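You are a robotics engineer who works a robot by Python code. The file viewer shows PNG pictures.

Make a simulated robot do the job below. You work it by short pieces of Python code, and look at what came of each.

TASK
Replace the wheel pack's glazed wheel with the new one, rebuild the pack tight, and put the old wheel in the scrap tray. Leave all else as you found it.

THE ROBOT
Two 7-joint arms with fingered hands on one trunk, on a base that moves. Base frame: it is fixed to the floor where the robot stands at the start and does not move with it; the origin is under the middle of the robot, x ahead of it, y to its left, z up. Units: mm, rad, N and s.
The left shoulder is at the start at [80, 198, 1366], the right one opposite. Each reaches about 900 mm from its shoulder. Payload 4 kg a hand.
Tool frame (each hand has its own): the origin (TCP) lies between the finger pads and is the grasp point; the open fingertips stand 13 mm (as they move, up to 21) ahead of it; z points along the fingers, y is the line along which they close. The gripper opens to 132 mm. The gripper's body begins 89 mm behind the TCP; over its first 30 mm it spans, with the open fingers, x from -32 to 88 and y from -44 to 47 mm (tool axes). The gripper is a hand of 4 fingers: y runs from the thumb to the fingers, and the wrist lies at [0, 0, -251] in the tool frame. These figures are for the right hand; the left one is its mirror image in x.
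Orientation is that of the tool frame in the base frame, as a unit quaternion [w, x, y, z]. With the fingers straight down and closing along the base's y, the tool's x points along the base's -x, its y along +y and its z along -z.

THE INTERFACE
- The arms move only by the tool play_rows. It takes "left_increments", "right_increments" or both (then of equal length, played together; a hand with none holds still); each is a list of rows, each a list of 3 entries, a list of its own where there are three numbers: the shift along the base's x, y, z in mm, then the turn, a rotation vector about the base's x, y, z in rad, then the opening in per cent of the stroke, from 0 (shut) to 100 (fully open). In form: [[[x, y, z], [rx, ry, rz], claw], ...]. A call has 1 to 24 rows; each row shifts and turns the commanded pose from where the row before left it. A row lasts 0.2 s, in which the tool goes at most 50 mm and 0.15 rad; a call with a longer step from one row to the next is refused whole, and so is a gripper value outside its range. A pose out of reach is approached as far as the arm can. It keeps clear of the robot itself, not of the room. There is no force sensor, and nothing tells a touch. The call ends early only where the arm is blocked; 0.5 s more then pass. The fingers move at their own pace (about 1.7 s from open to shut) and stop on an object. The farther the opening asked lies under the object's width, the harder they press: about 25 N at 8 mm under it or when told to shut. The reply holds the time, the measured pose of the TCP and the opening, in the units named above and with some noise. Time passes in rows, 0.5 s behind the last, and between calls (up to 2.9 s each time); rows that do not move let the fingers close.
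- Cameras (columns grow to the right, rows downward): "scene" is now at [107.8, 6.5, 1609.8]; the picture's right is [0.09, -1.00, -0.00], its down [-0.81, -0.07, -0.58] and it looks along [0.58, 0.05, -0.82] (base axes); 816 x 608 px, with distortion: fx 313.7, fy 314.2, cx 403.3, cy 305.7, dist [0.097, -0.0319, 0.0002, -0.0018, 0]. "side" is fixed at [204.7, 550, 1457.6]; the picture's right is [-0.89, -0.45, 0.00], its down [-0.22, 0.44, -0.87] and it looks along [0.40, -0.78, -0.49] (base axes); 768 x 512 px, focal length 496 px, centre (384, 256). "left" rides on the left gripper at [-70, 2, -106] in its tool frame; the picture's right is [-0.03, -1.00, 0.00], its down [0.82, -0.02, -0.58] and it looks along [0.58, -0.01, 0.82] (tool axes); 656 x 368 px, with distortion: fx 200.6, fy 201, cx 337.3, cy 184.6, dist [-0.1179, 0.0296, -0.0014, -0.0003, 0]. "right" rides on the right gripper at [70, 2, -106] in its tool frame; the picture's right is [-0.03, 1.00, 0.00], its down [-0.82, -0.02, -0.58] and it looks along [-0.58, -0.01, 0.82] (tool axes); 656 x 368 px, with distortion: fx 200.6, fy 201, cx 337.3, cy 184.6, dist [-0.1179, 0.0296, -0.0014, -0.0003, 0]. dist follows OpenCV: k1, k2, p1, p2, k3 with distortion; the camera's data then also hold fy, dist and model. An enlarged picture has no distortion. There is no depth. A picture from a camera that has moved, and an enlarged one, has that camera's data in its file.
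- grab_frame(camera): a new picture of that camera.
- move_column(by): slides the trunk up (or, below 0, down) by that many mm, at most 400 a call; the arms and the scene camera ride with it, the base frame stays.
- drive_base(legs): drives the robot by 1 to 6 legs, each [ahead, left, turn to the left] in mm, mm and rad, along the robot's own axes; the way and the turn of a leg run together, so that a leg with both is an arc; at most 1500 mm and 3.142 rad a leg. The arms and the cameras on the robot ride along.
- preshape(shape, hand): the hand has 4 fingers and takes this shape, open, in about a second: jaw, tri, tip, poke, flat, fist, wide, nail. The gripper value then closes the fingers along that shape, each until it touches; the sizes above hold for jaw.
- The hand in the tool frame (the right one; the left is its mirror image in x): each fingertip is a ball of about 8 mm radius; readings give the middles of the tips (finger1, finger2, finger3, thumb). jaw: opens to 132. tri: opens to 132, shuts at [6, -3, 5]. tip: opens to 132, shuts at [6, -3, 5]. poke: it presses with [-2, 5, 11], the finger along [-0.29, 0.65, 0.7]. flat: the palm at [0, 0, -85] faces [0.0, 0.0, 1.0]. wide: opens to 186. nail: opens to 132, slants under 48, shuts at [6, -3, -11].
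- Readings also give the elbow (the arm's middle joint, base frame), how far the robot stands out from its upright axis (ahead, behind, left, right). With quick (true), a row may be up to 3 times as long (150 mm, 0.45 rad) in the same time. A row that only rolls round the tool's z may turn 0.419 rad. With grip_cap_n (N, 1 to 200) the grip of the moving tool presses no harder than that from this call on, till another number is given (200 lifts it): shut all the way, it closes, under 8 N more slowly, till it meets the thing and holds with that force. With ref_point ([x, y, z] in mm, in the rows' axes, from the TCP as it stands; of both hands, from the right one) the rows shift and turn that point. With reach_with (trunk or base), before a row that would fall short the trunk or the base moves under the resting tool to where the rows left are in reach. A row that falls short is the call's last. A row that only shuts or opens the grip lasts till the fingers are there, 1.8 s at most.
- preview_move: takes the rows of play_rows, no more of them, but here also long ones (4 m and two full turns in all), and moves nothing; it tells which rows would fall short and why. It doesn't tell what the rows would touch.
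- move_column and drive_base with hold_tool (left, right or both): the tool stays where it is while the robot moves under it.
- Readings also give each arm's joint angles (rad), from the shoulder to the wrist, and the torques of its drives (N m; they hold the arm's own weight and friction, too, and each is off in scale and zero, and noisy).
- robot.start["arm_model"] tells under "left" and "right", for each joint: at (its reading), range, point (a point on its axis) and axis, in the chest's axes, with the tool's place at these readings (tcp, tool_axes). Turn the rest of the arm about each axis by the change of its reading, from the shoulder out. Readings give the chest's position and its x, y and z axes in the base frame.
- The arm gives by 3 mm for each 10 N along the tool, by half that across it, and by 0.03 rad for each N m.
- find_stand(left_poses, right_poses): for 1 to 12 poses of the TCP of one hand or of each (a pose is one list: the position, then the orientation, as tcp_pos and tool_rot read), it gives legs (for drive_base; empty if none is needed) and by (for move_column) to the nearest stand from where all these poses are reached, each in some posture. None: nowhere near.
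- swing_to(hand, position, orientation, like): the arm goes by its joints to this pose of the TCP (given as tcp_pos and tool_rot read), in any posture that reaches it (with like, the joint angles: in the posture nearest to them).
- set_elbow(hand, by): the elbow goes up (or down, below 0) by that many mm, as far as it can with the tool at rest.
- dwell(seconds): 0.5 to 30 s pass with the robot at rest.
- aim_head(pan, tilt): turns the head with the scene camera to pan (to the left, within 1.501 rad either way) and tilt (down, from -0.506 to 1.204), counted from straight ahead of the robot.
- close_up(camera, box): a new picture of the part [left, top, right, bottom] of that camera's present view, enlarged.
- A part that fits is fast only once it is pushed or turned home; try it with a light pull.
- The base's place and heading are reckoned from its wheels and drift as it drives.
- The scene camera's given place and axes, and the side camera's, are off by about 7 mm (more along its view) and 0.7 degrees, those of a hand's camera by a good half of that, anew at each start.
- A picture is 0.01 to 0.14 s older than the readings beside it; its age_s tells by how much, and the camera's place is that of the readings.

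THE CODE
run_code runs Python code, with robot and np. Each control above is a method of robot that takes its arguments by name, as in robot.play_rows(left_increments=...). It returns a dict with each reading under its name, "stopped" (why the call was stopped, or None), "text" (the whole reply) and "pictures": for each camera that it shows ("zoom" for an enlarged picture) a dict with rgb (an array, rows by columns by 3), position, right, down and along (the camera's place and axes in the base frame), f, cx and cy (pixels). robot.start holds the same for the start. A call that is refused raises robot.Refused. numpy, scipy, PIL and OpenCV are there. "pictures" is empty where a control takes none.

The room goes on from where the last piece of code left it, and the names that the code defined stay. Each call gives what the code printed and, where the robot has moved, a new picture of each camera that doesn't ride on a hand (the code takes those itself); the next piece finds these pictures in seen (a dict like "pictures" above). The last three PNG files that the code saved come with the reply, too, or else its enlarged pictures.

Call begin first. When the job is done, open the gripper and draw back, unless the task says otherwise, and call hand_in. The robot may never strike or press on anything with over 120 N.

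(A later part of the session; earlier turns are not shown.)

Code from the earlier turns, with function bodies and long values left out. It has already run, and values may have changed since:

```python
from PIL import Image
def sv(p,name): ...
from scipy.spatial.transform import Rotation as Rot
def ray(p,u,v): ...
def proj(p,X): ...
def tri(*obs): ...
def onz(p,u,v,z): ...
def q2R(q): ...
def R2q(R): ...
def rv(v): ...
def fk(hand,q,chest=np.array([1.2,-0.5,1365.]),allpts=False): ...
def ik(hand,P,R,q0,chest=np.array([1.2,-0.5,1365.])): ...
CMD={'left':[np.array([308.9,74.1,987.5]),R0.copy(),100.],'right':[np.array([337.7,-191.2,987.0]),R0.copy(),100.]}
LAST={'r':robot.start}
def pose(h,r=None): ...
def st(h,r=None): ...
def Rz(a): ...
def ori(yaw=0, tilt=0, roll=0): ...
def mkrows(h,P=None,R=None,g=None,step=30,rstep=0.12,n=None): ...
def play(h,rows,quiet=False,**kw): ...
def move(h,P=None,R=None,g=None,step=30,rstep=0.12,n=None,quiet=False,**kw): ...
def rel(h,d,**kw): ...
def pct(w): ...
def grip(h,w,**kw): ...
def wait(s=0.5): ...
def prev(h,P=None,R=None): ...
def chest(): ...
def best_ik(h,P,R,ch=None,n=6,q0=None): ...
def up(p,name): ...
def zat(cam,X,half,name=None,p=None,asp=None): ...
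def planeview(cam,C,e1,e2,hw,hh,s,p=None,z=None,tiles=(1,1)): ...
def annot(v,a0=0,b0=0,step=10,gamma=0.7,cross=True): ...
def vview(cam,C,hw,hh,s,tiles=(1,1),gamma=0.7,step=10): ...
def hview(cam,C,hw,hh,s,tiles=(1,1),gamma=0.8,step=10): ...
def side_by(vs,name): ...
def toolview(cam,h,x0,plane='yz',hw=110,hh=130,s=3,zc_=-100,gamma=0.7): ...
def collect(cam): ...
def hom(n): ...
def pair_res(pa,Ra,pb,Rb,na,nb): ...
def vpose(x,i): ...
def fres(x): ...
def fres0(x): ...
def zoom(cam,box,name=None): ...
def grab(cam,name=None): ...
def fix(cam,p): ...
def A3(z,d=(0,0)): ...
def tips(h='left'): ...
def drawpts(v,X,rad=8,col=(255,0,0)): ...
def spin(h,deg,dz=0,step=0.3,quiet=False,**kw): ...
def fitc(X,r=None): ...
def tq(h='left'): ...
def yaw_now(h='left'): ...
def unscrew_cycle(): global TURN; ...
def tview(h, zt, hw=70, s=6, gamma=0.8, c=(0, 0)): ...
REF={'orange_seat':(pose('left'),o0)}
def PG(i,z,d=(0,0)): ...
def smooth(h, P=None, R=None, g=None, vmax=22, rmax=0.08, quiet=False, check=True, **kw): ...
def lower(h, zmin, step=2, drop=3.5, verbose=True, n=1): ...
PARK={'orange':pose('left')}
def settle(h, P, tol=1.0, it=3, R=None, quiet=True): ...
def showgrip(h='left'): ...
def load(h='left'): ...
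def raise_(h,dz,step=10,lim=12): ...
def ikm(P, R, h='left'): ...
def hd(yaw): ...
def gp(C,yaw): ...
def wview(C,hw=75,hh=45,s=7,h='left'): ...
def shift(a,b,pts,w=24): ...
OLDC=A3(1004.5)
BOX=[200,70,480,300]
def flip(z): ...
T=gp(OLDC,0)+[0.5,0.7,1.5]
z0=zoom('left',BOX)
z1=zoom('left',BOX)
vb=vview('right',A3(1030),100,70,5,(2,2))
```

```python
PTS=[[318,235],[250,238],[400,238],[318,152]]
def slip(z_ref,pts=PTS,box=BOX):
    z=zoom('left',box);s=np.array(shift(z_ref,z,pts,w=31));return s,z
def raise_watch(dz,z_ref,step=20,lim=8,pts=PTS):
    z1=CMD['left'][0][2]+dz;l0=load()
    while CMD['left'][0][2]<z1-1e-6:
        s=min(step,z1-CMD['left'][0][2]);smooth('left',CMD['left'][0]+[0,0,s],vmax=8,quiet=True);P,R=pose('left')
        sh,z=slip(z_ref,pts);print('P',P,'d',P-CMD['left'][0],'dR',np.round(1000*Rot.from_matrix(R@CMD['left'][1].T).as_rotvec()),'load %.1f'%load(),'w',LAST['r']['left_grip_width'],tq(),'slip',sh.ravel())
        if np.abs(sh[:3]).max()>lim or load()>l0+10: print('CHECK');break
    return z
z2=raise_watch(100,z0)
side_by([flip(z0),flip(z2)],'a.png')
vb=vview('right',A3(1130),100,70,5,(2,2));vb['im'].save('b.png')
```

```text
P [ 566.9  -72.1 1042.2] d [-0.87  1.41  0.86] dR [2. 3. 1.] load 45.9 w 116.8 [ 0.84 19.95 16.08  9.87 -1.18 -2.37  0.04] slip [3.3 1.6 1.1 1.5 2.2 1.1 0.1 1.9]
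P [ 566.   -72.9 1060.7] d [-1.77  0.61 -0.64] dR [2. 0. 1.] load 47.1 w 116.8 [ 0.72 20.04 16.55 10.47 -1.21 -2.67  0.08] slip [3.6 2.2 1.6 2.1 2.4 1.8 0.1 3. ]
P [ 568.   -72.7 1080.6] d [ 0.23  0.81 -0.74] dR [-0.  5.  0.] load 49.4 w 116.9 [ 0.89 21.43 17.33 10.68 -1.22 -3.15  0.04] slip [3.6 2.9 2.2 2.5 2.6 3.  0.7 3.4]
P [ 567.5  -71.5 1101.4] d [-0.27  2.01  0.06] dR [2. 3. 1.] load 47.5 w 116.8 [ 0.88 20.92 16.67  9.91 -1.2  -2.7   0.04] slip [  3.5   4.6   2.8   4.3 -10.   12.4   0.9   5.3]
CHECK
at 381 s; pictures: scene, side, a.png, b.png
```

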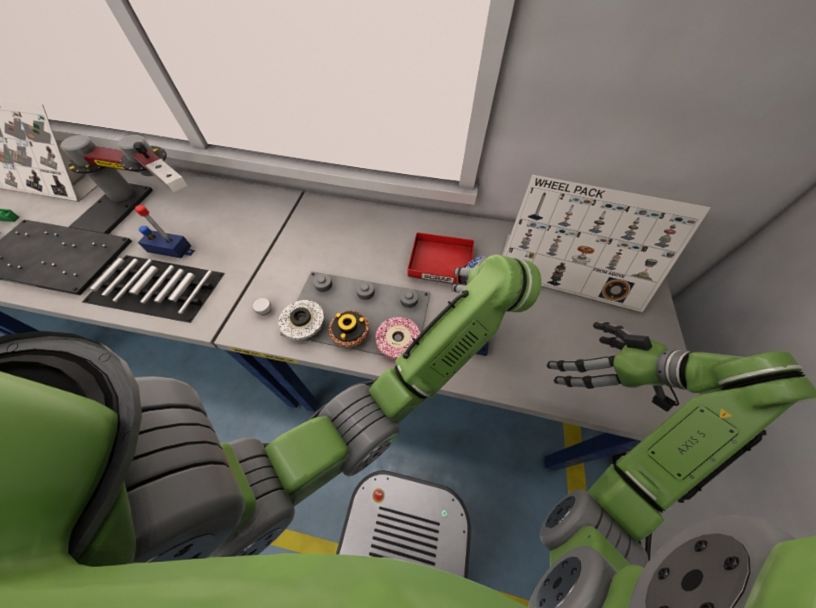

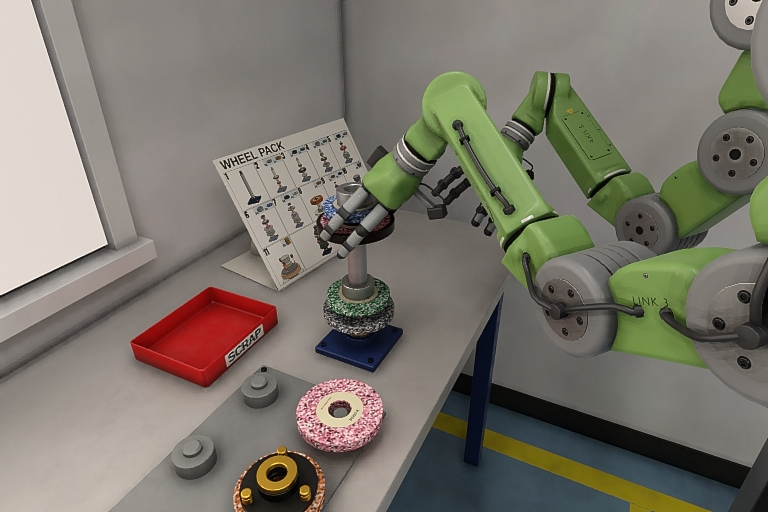

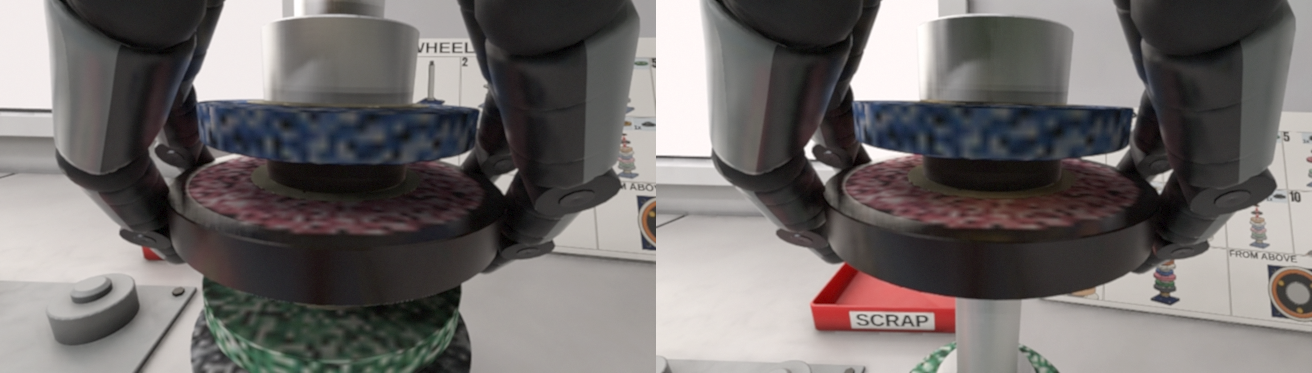

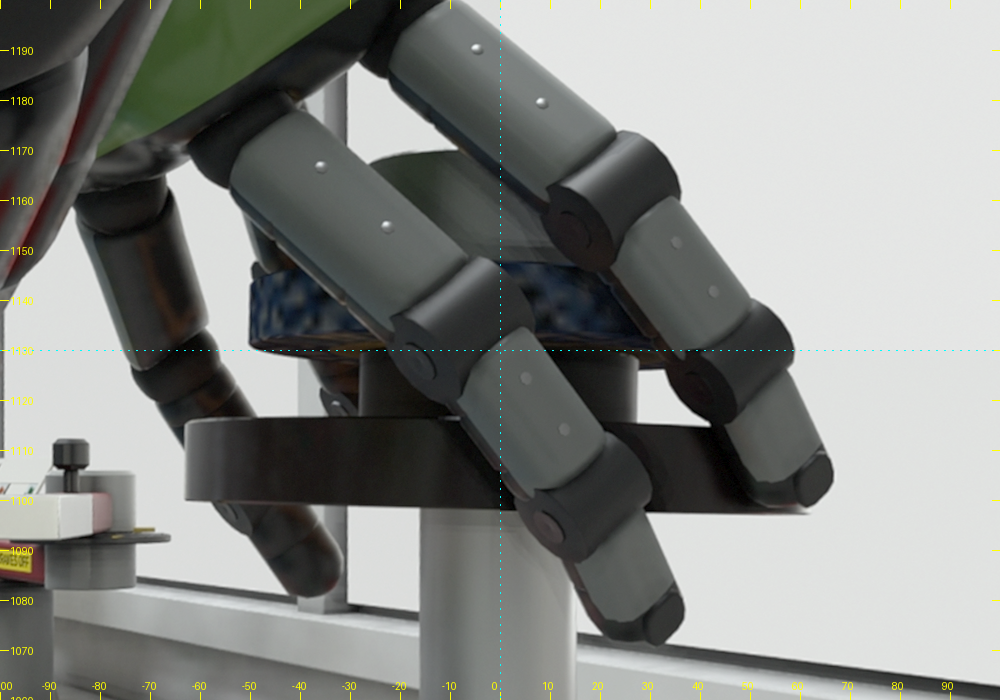

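```python
PTS=[[318,235],[250,238],[280,236],[318,152]]
TH=38.5
smooth('left',R=ori(0,TH,180),quiet=True)
z2=raise_watch(84,z0,step=28,lim=14,pts=PTS)
side_by([flip(z0),flip(z2)],'a.png')
vb=vview('right',A3(1170),100,70,5,(2,2));vs=vview('side',A3(1170),90,70,5,(1,1));side_by([vb,vs],'b.png')
rows=mkrows('left',[600,60,1185],ori(10,TH,180),step=50)
save=[x.copy() if hasattr(x,'copy') else x for x in CMD['left']]
def preview_path(h,pts):
    save=list(CMD[h]);rows=[]
    for P,R in pts:
        rows+=mkrows(h,P,R,step=45,rstep=0.14);CMD[h][0]=np.array(P,float);CMD[h][1]=R
    CMD[h][:]=save
    return robot.preview_move(**{h+'_increments':rows[:24]})['text'].split('\n')[0],len(rows)
print(preview_path('left',[([600,60,1185],ori(10,TH,180)),(gp(PG(5,899.3),45)+[0,0,50],ori(45,TH,180)),(gp(PG(5,899.3),45),ori(45,TH,180))]))
```

```text
P [ 567.9  -72.9 1130.6] d [0.13 0.61 1.26] dR [-4.  8.  1.] load 41.7 w 116.8 [ 0.56 17.66 15.06  8.97 -0.85 -1.91  0.1 ] slip [3.4 7.1 2.3 6.7 3.5 6.9 0.9 7.1]
P [ 569.3  -72.5 1158.6] d [1.53 1.01 1.26] dR [-4.  8. -1.] load 42.9 w 116.8 [ 0.88 19.08 15.25  8.58 -0.94 -2.    0.1 ] slip [4.  7.2 1.6 6.9 3.8 7.  1.  7.4]
P [ 569.5  -74.3 1187.8] d [ 1.73 -0.79  2.46] dR [-4.  8.  1.] load 42.9 w 116.8 [ 1.19 19.   15.36  8.51 -0.86 -2.    0.12] slip [3.7 7.6 2.  7.1 3.8 7.3 1.  7.8]
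('every row is in reach', 13)
at 387 s; pictures: scene, side, a.png, b.png
```

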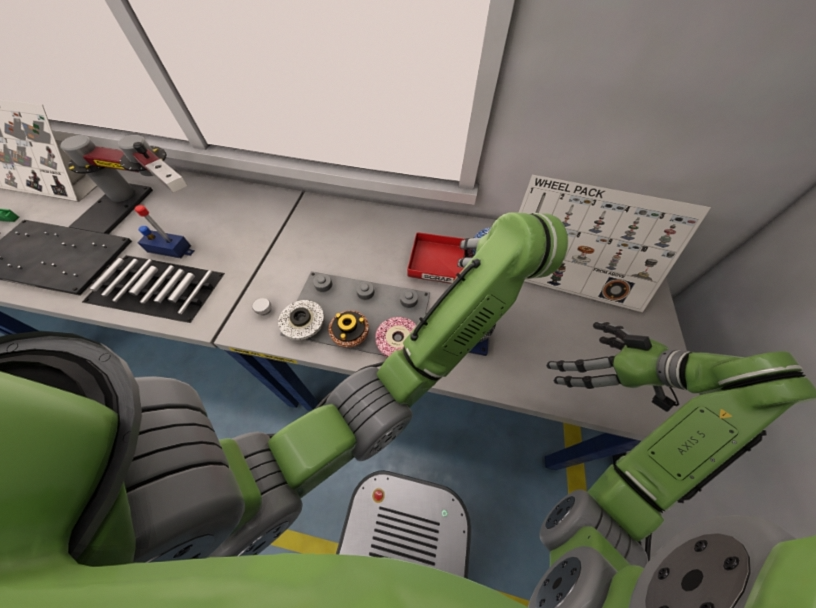

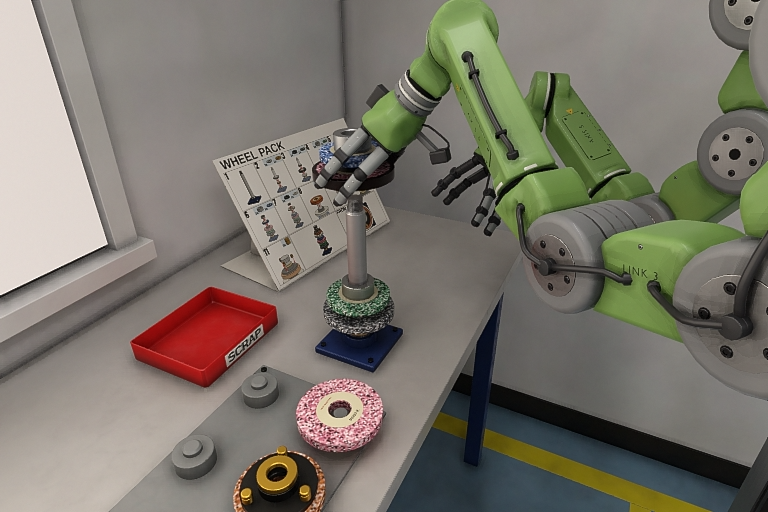

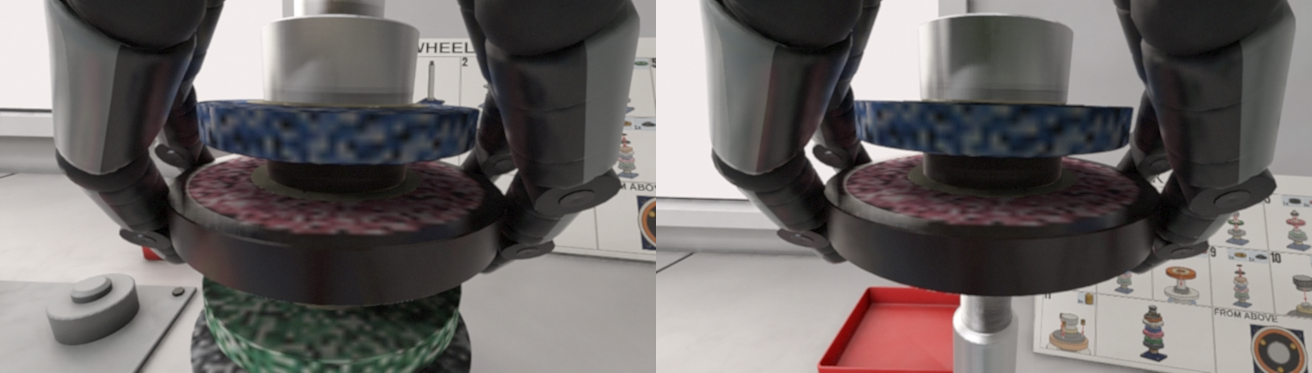

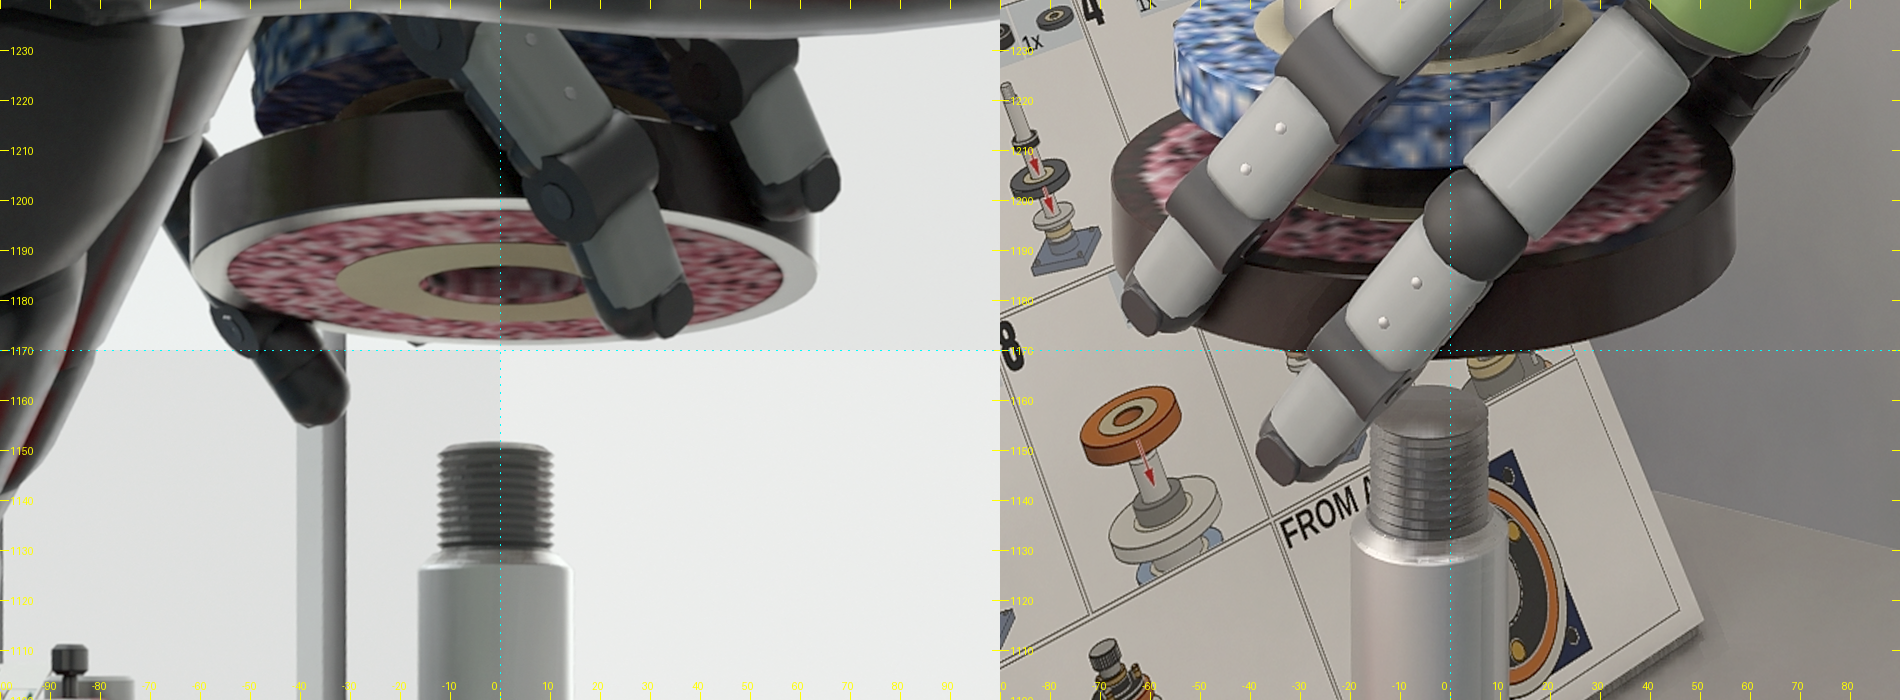

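```python
smooth('left',[600,60,1185],ori(10,TH,180),vmax=25);print(slip(z0,PTS)[0].ravel())
T=PG(5,930,(0.7,-0.7))
smooth('left',T,ori(45,TH,180),vmax=25);print(slip(z0,PTS)[0].ravel())
settle('left',T,1.0,it=2)
s,z2=slip(z0,PTS);print(s.ravel());flip(z2).save('a.png')
v=vview('left',PG(5,900),80,50,6,(1,1));vs=vview('side',PG(5,920),90,70,4.3,(1,1));side_by([v,vs],'b.png')
```

```text
left t 389.6 P [ 600.1   59.3 1186.1] dP [ 0.1 -0.7  1.1] dR(mrad) [-1.  7. -3.] w 116.8 q [-0.42 -0.09  1.12  1.28  2.05  2.12  1.28] stop None
[2.6 9.3 2.4 8.5 3.7 8.5 0.9 8.3]
left t 394.9 P [645.2 262.  931.4] dP [0.3 2.1 1.4] dR(mrad) [-5.  5. -6.] w 116.9 q [-0.1   0.13  0.47  1.03  2.2   1.44  2.12] stop None
[2.4 8.9 4.  8.1 3.4 8.5 0.3 8.5]
left t 397.1 P [645.2 260.  930.5] dP [0.51 1.64 1.55] dR(mrad) [-5.  5. -6.] w 116.9 q [-0.1   0.13  0.46  1.03  2.19  1.44  2.12] stop None
[2.  9.6 4.2 8.6 3.1 9.2 0.2 8.9]
at 397 s; pictures: scene, side, a.png, b.png
```

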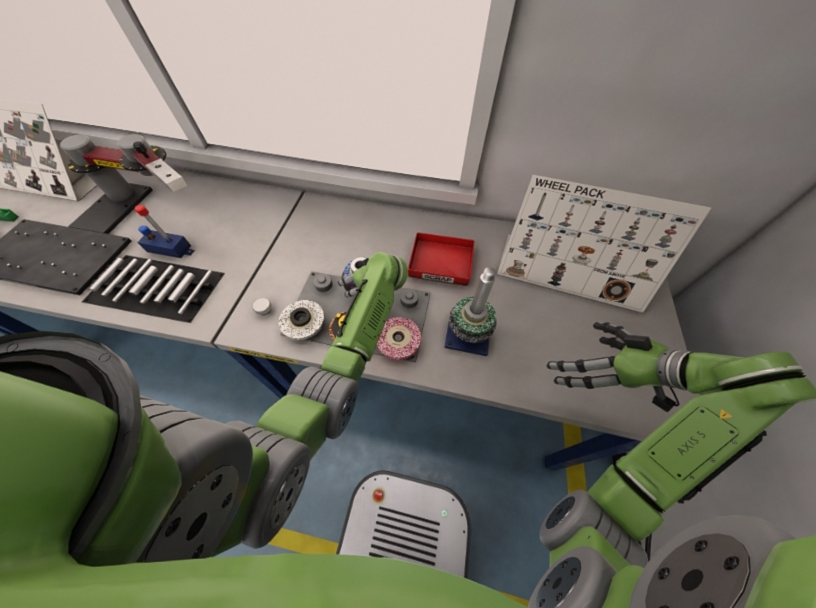

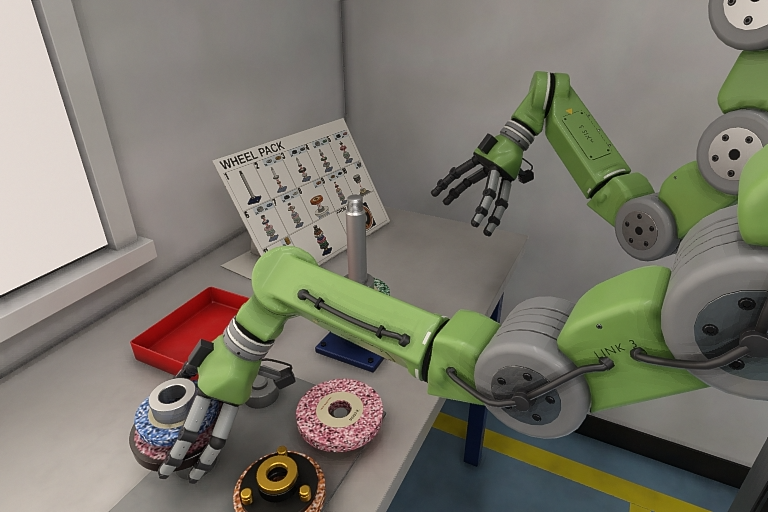

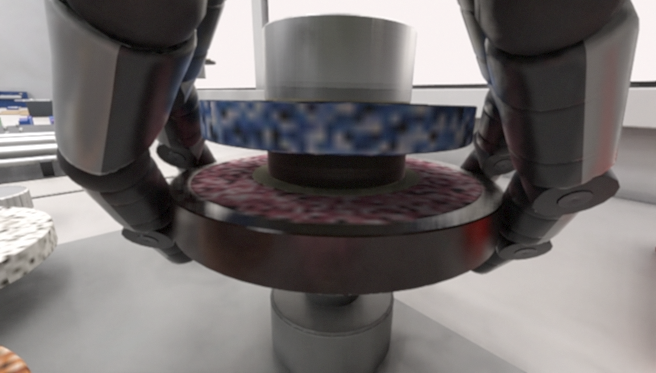

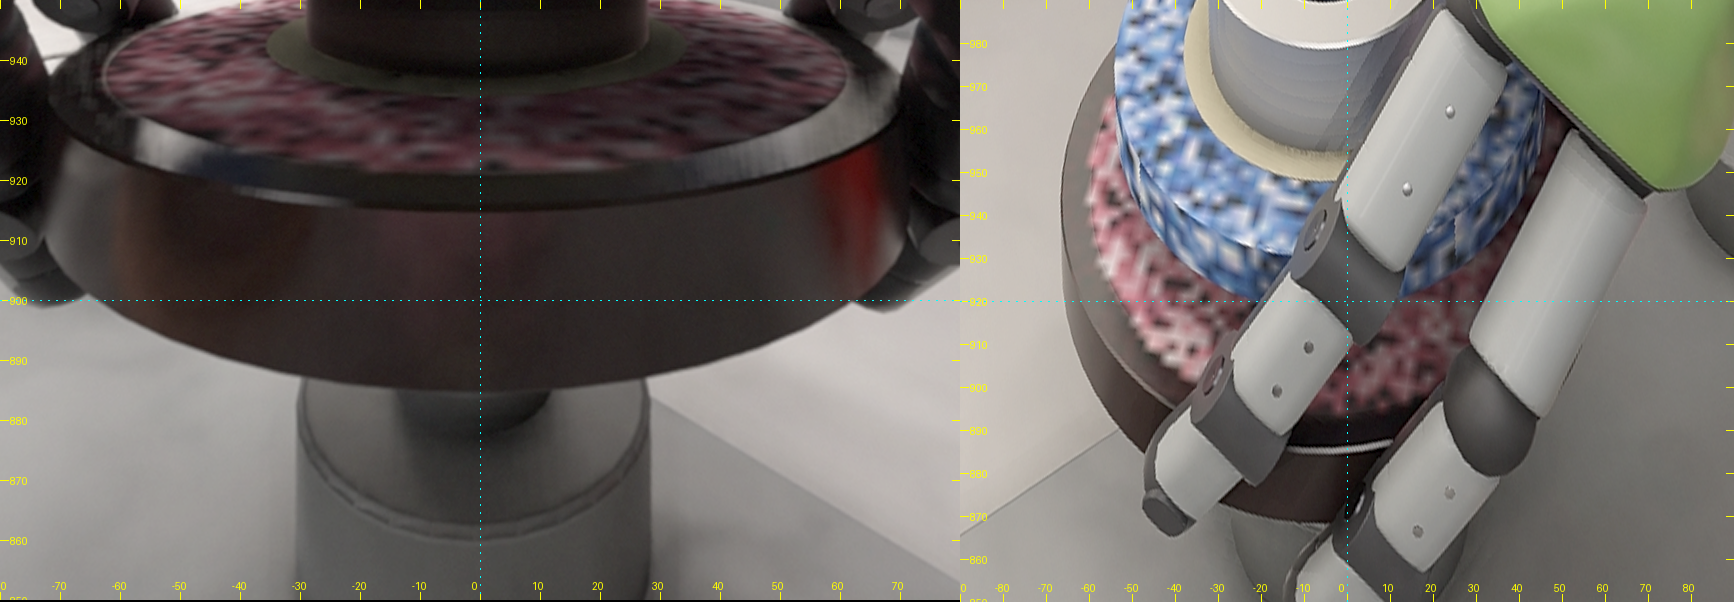

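```python
smooth('left',CMD['left'][0]+[0,0,-20],vmax=8)
print(lower('left',887,drop=8))
s,z2=slip(z0,PTS);print(s.ravel());flip(z2).save('a.png')
```

```text
left t 398.4 P [645.3 259.7 911.5] dP [0.61 1.34 2.55] dR(mrad) [-5.  5. -6.] w 116.9 q [-0.1   0.16  0.41  0.99  2.2   1.38  2.18] stop None
  cmd z 906.9 P [645.8 258.5 907.3] dz 0.4 dR [-4.  7. -5.] load 43.4 tq [ 0.94 19.05 14.55  9.75 -1.6  -1.6   0.05]
  cmd z 904.9 P [643.5 258.8 906.7] dz 1.8 dR [-4.  7. -5.] load 43.6 tq [ 1.08 19.52 14.45  9.61 -1.57 -1.59  0.06]
  cmd z 902.9 P [645.2 258.9 903.1] dz 0.2 dR [-4.  7. -5.] load 43.5 tq [ 1.03 19.48 14.44  9.61 -1.58 -1.69  0.12]
  cmd z 900.9 P [645.2 258.5 902.2] dz 1.3 dR [-5.  5. -6.] load 43.2 tq [ 1.01 19.43 14.23  9.54 -1.58 -1.61  0.1 ]
  cmd z 898.9 P [646.  260.6 900.9] dz 2.0 dR [-5.  5. -6.] load 43.3 tq [ 0.88 19.02 14.54  9.7  -1.59 -1.54  0.06]
  cmd z 896.9 P [645.7 258.7 898.4] dz 1.5 dR [-5.  5. -6.] load 43.0 tq [ 1.   19.55 14.12  9.36 -1.57 -1.67  0.1 ]
  cmd z 894.9 P [644.4 258.4 896.1] dz 1.2 dR [-4.  8. -6.] load 43.9 tq [ 1.38 20.18 14.33  9.41 -1.67 -1.78  0.12]
  cmd z 892.9 P [644.9 258.2 894.9] dz 2.0 dR [-5.  5. -6.] load 44.2 tq [ 1.44 19.69 14.65  9.91 -1.75 -1.88  0.04]
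  cmd z 890.9 P [644.1 258.9 893.7] dz 2.8 dR [-1.  3. -3.] load 40.6 tq [ 0.86 19.01 13.09  8.52 -1.36 -1.5   0.12]
  cmd z 888.9 P [644.1 258.8 893.2] dz 4.3 dR [-1. -1. -5.] load 33.7 tq [ 0.6  15.14 11.33  7.22 -0.56 -0.86  0.09]
True
[2.3 8.4 3.8 7.5 3.6 7.6 0.6 7.9]
at 405 s; pictures: scene, side, a.png
```

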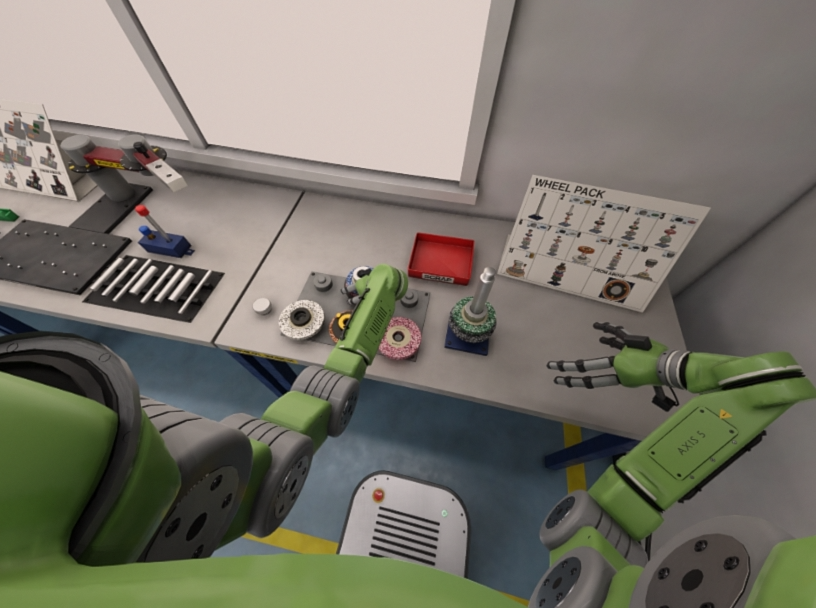

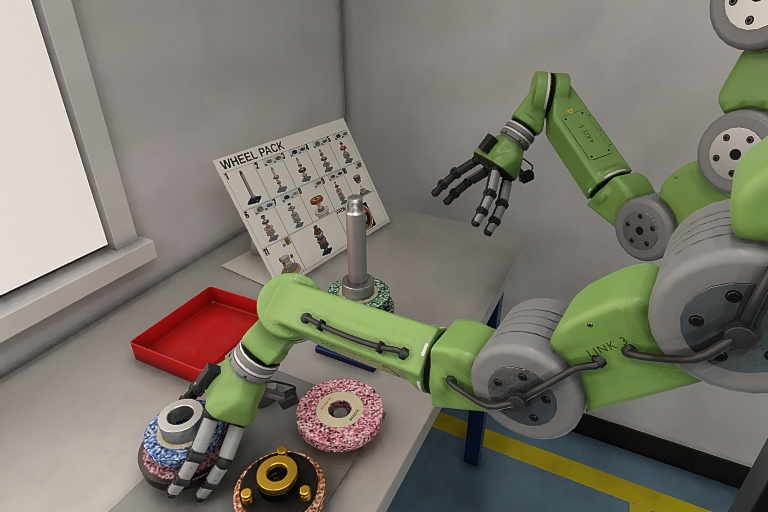

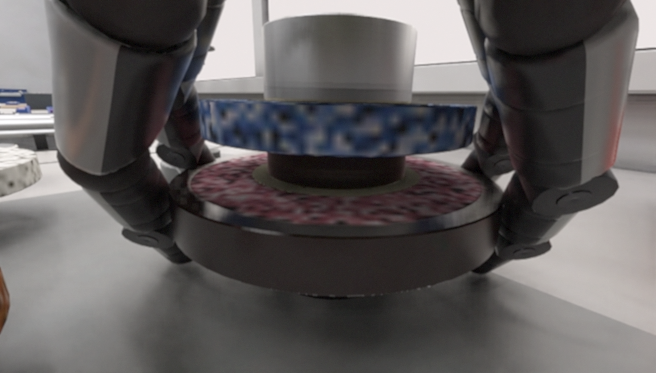

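```python
rel('left',[0,0,1.2],quiet=True);grip('left',120,quiet=True);grip('left',132);print(tq())
smooth('left',CMD['left'][0]+[0,0,30],vmax=10);smooth('left',CMD['left'][0]+[0,0,90],vmax=20)
RD=ori(45,0,180)
smooth('left',PG(5,1020),RD,rmax=0.12);wait()
v=hview('left',PG(5,934),85,85,5,gamma=0.9);print(v['pos']);vs=vview('side',PG(5,920),90,85,5,(1,1));side_by([v,vs],'a.png')
print(preview_path('left',[(PG(5,915),RD)]));print(preview_path('left',[(PG(4,1000),RD),(PG(4,900),RD)]));print(preview_path('left',[(PG(1,1000),RD),(PG(1,915),RD)]))
```

```text
left t 409.1 P [644.8 259.7 890.8] dP [0.11 1.34 0.65] dR(mrad) [-5.  5. -6.] w 131.8 q [-0.1   0.2   0.36  0.95  2.21  1.31  2.24] stop None
[ 0.69 13.76  9.22  5.45 -0.34 -0.4   0.12]
left t 410.3 P [645.5 258.9 920.3] dP [0.81 0.54 0.15] dR(mrad) [-5.  5. -6.] w 131.8 q [-0.1   0.15  0.43  1.01  2.2   1.41  2.15] stop None
left t 412.2 P [ 645.   259.5 1012.2] dP [0.31 1.14 2.05] dR(mrad) [-4.  4. -1.] w 131.8 q [-0.1   0.09  0.62  1.14  2.12  1.69  1.92] stop None
left t 414.3 P [ 645.2  260.9 1021.3] dP [1.  0.3 1.3] dR(mrad) [-4.  5. -1.] w 131.8 q [0.12 0.57 0.59 0.57 2.39 2.17 1.49] stop None
[ 597.01  214.17 1131.7 ]
('every row is in reach', 3)
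('every row is in reach', 7)
('every row is in reach', 7)
at 415 s; pictures: scene, side, a.png
```

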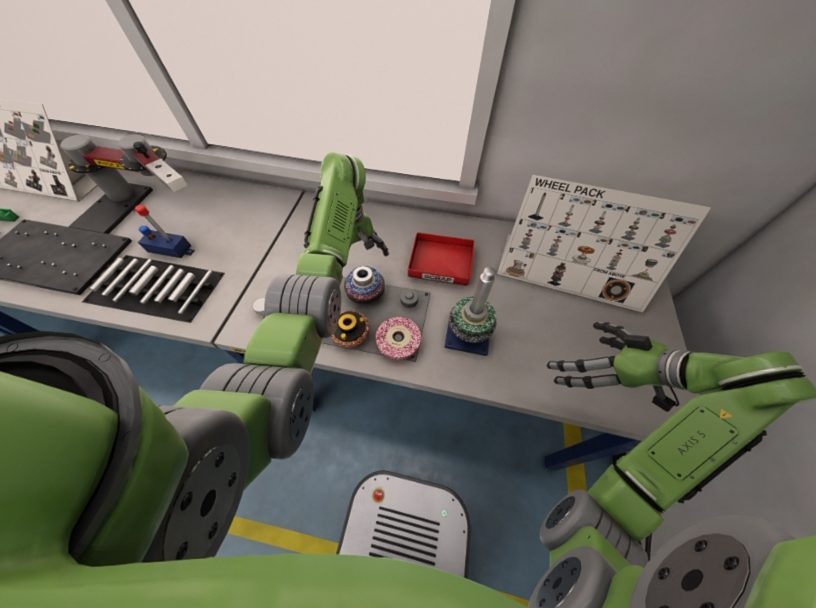

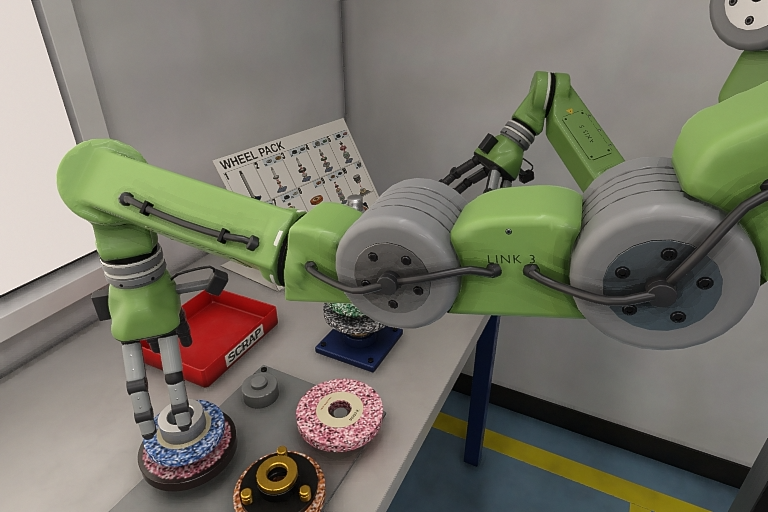

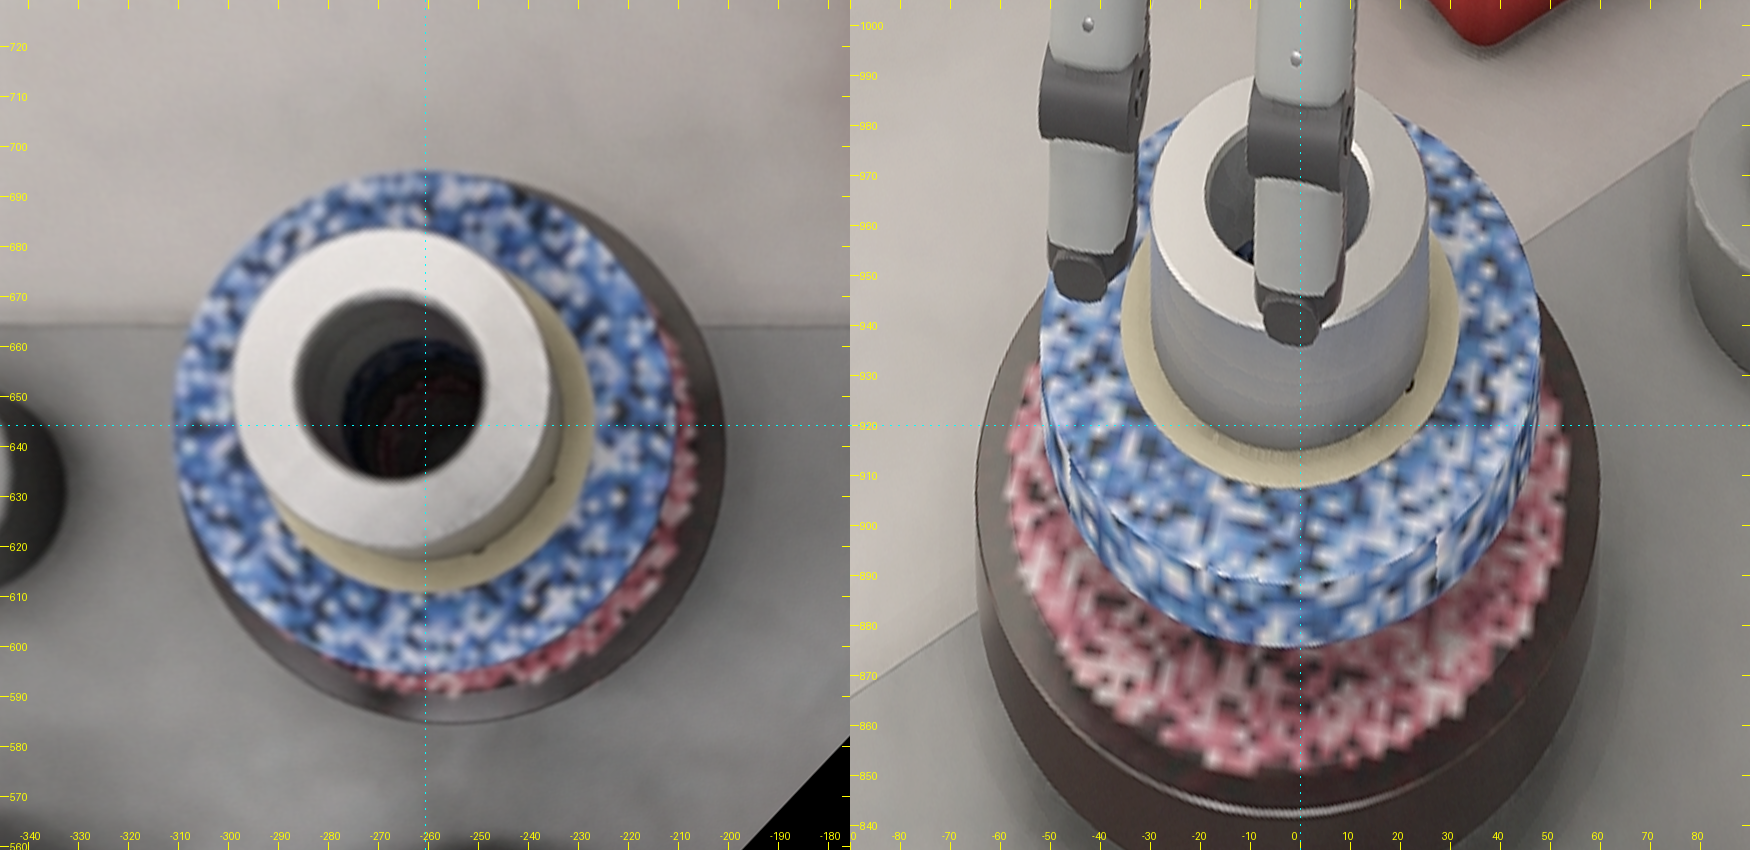

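```python
def slowgrip(w0,w1,step=5):
    for w in np.arange(w0,w1-0.1,-step): grip('left',w,quiet=True,grip_cap_n=200)
    wait();showgrip();st('left')
BC=np.array([644.8,260.6])
smooth('left',[*BC,960],g=pct(120));settle('left',[*BC,960],1.1,it=2)
smooth('left',CMD['left'][0]+[0,0,-27],vmax=10);print(tq())
slowgrip(105,75,6)
b0=tview('left',-1.5,hw=65,s=6)
raise_('left',20,step=15,lim=14)
b1=tview('left',-1.5,hw=65,s=6);side_by([b0,b1],'a.png')
```

```text
left t 416.4 P [645.4 261.1 962.1] dP [0.6 0.5 2.1] dR(mrad) [-3.  3. -1.] w 117.9 q [0.12 0.62 0.41 0.59 2.49 1.99 1.59] stop None
left t 419.0 P [644.9 260.8 961. ] dP [0.66 1.04 1.21] dR(mrad) [-3.  3. -1.] w 117.9 q [0.11 0.62 0.42 0.59 2.49 1.99 1.59] stop None
left t 420.5 P [644.5 262.1 933.7] dP [0.26 2.34 0.91] dR(mrad) [-3.  3. -1.] w 117.9 q [0.12 0.65 0.33 0.57 2.54 1.89 1.64] stop None
[ 0.64 19.25 10.1   4.85  0.35 -0.07  0.14]
[[-17.8, 52.1, 6.0], [18.4, 51.4, 5.7], [17.5, -49.9, 5.3], [-18.6, -50.1, 5.2]] fit [644.57 260.91  54.  ] tq [ 1.22 18.12 10.19  5.09  0.16  0.1   0.11]
left t 427.6 P [644.5 262.1 933.3] dP [0.26 2.34 0.51] dR(mrad) [-4.  5.  0.] w 84.4 q [0.12 0.65 0.33 0.57 2.54 1.88 1.64] stop None
  P [643.7 260.7 938.2] d [-0.54  0.94  0.41] dR [-4.  5.  0.] load 40.2 w 84.4 tq [ 0.86 21.85 12.07  6.31  0.28 -0.09  0.13]
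  P [644.9 262.5 954.7] d [0.66 2.74 1.91] dR [-4.  5.  0.] load 40.2 w 84.4 tq [ 0.83 21.78 12.18  6.26  0.26 -0.03  0.14]
at 430 s; pictures: scene, side, a.png
```

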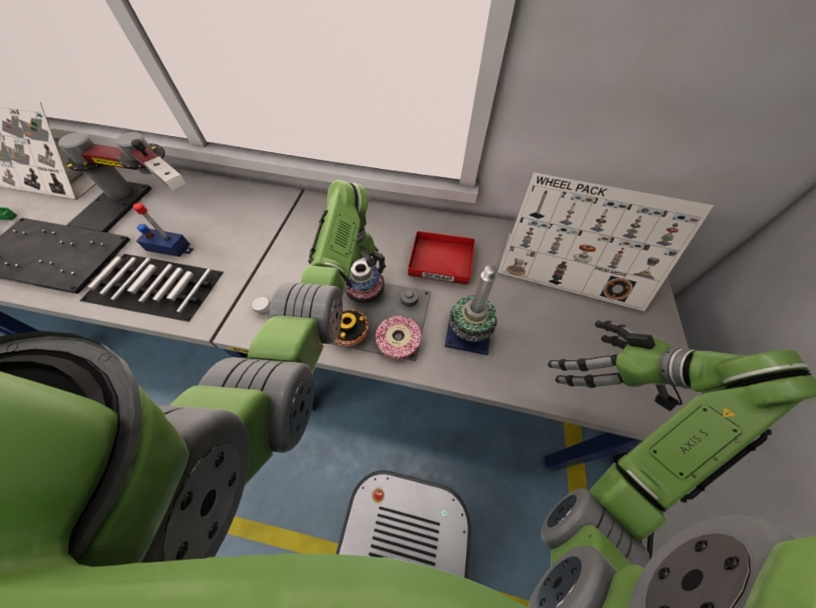

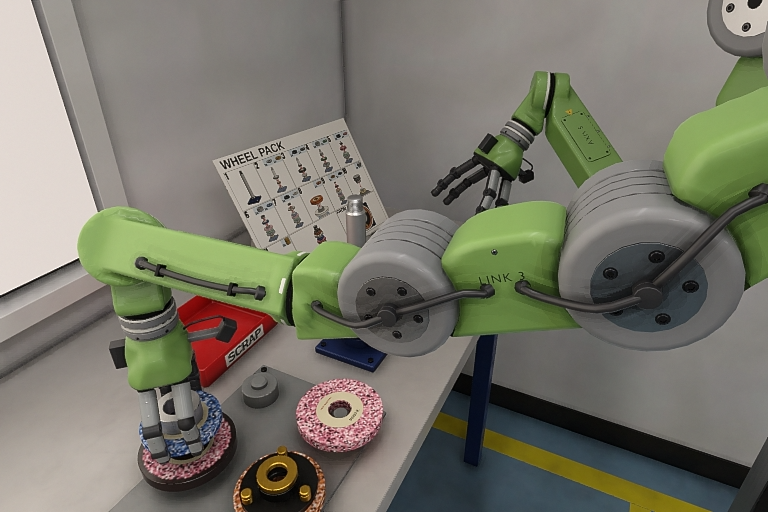

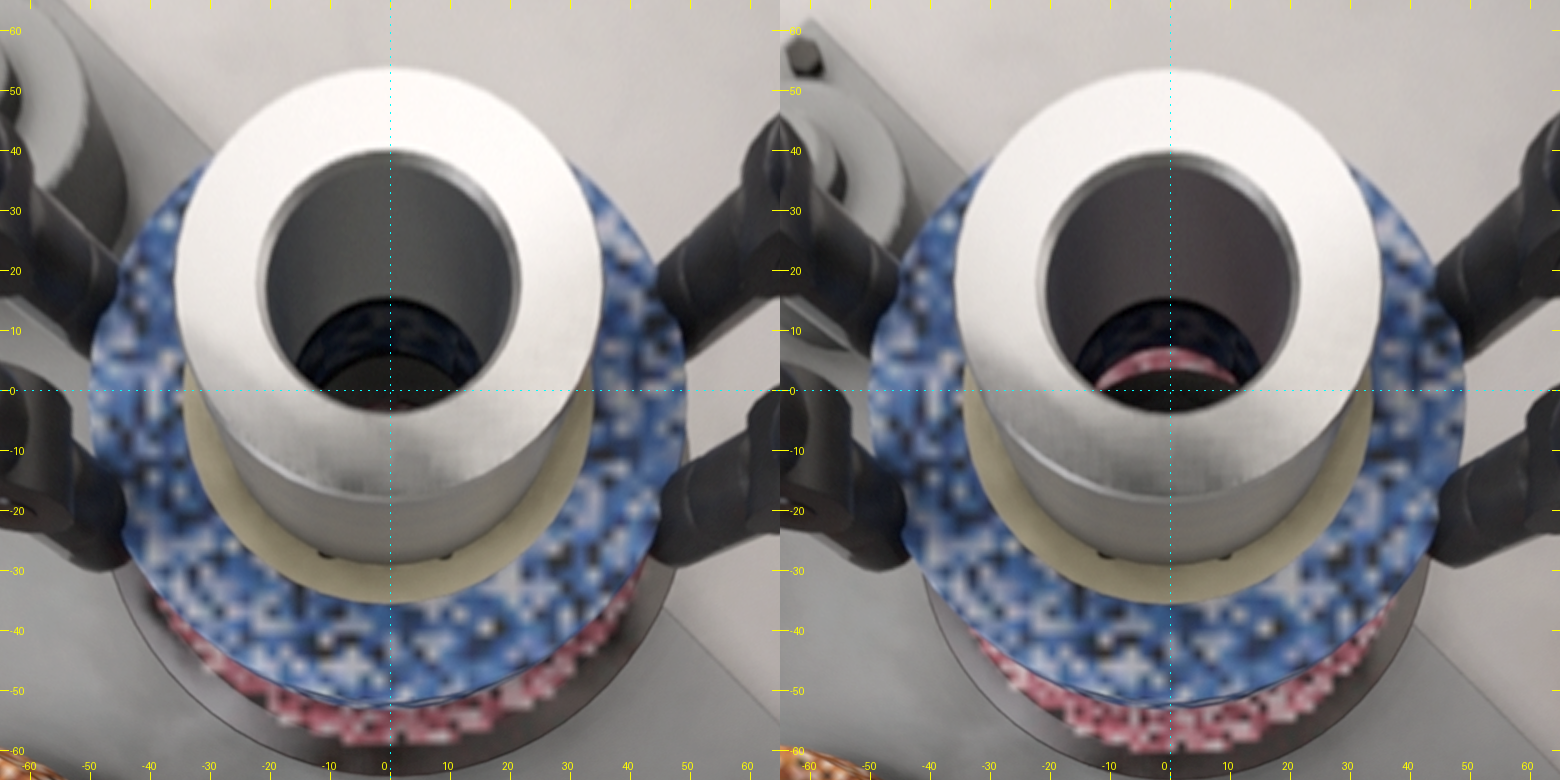

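```python
smooth('left',CMD['left'][0]+[0,0,15]);T=PG(4,935,(1,1))
smooth('left',T+[0,0,25]);smooth('left',T+[0,0,-10],vmax=12);settle('left',T+[0,0,-10],1.1,it=2)
smooth('left',CMD['left'][0]+[0,0,-11],vmax=8)
ok=lower('left',892,drop=4);print(ok)
if ok and pose('left')[0][2]<906:
    rel('left',[0,0,1.5],quiet=True);PARK['blue']=pose('left');grip('left',112)
    smooth('left',CMD['left'][0]+[0,0,90]);wait()
    v=hview('left',PG(4,902.5),70,70,5,gamma=0.9);print(v['pos'])
    smooth('left',PG(5,985),g=pct(80));wait()
    v2=hview('left',PG(5,921.5),70,70,5,gamma=0.7);print(v2['pos']);side_by([v,v2],'a.png')
```

```text
left t 430.8 P [644.4 262.4 968.2] dP [0.16 2.64 0.41] dR(mrad) [-4.  5. -1.] w 84.3 q [0.12 0.6  0.44 0.61 2.47 2.03 1.57] stop None
left t 433.3 P [646.5 120.5 960. ] dP [ 1.5  0.2 -0. ] dR(mrad) [-4.  5. -1.] w 84.3 q [-0.13  0.64  0.36  0.63  2.48  2.    1.83] stop None
left t 434.8 P [644.2 123.4 925.9] dP [-0.8  3.1  0.9] dR(mrad) [-5.  2.  0.] w 84.4 q [-0.13  0.69  0.25  0.59  2.56  1.86  1.9 ] stop None
left t 437.7 P [646.1 118.8 925.4] dP [0.68 0.53 2.29] dR(mrad) [-5.  2.  0.] w 84.4 q [-0.14  0.7   0.24  0.59  2.56  1.85  1.91] stop None
left t 438.8 P [644.9 119.  913.6] dP [-0.52  0.73  1.49] dR(mrad) [-5.  2.  0.] w 84.4 q [-0.14  0.73  0.2   0.56  2.58  1.8   1.93] stop None
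  cmd z 910.1 P [647.2 120.3 911.3] dz 1.2 dR [-4.  5. -1.] load 40.2 tq [ 0.99 21.35 12.18  6.64  0.19  0.09  0.07]
  cmd z 908.1 P [646.3 118.9 910.4] dz 2.3 dR [-3.  7. -1.] load 40.0 tq [ 1.26 21.97 11.83  6.17  0.3  -0.02  0.12]
  cmd z 906.1 P [647.  120.  907.9] dz 1.8 dR [-4.  5. -1.] load 40.3 tq [ 0.96 21.54 12.22  6.57  0.25  0.06  0.09]
  cmd z 904.1 P [646.2 119.5 905.4] dz 1.3 dR [-4.  5. -1.] load 40.9 tq [ 1.   21.93 12.26  6.69  0.28 -0.07  0.07]
  cmd z 902.1 P [646.  119.  904.8] dz 2.7 dR [-4.  5. -1.] load 39.3 tq [ 0.41 21.31 11.53  6.51  0.36 -0.05  0.14]
  cmd z 900.1 P [646.  118.8 904.4] dz 4.3 dR [-4.  5.  0.] load 35.7 tq [ 1.18 19.9  10.62  5.17  0.22 -0.03  0.06]
True
left t 445.2 P [646.4 118.7 901.8] dP [0.98 0.43 0.19] dR(mrad) [-3.  3.  0.] w 109.9 q [-0.14  0.77  0.14  0.53  2.61  1.74  1.96] stop None
left t 446.9 P [645.3 119.7 992.3] dP [-0.12  1.43  0.69] dR(mrad) [-2. -1.  0.] w 109.9 q [-0.13  0.62  0.43  0.65  2.43  2.1   1.77] stop None
[ 597.06   72.72 1102.  ]
left t 449.7 P [644.8 261.8 988.3] dP [0.6 1.2 3.3] dR(mrad) [-6.  4.  0.] w 79.0 q [0.12 0.61 0.44 0.65 2.44 2.09 1.53] stop None
[ 596.41  215.06 1097.96]
at 450 s; pictures: scene, side, a.png
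```

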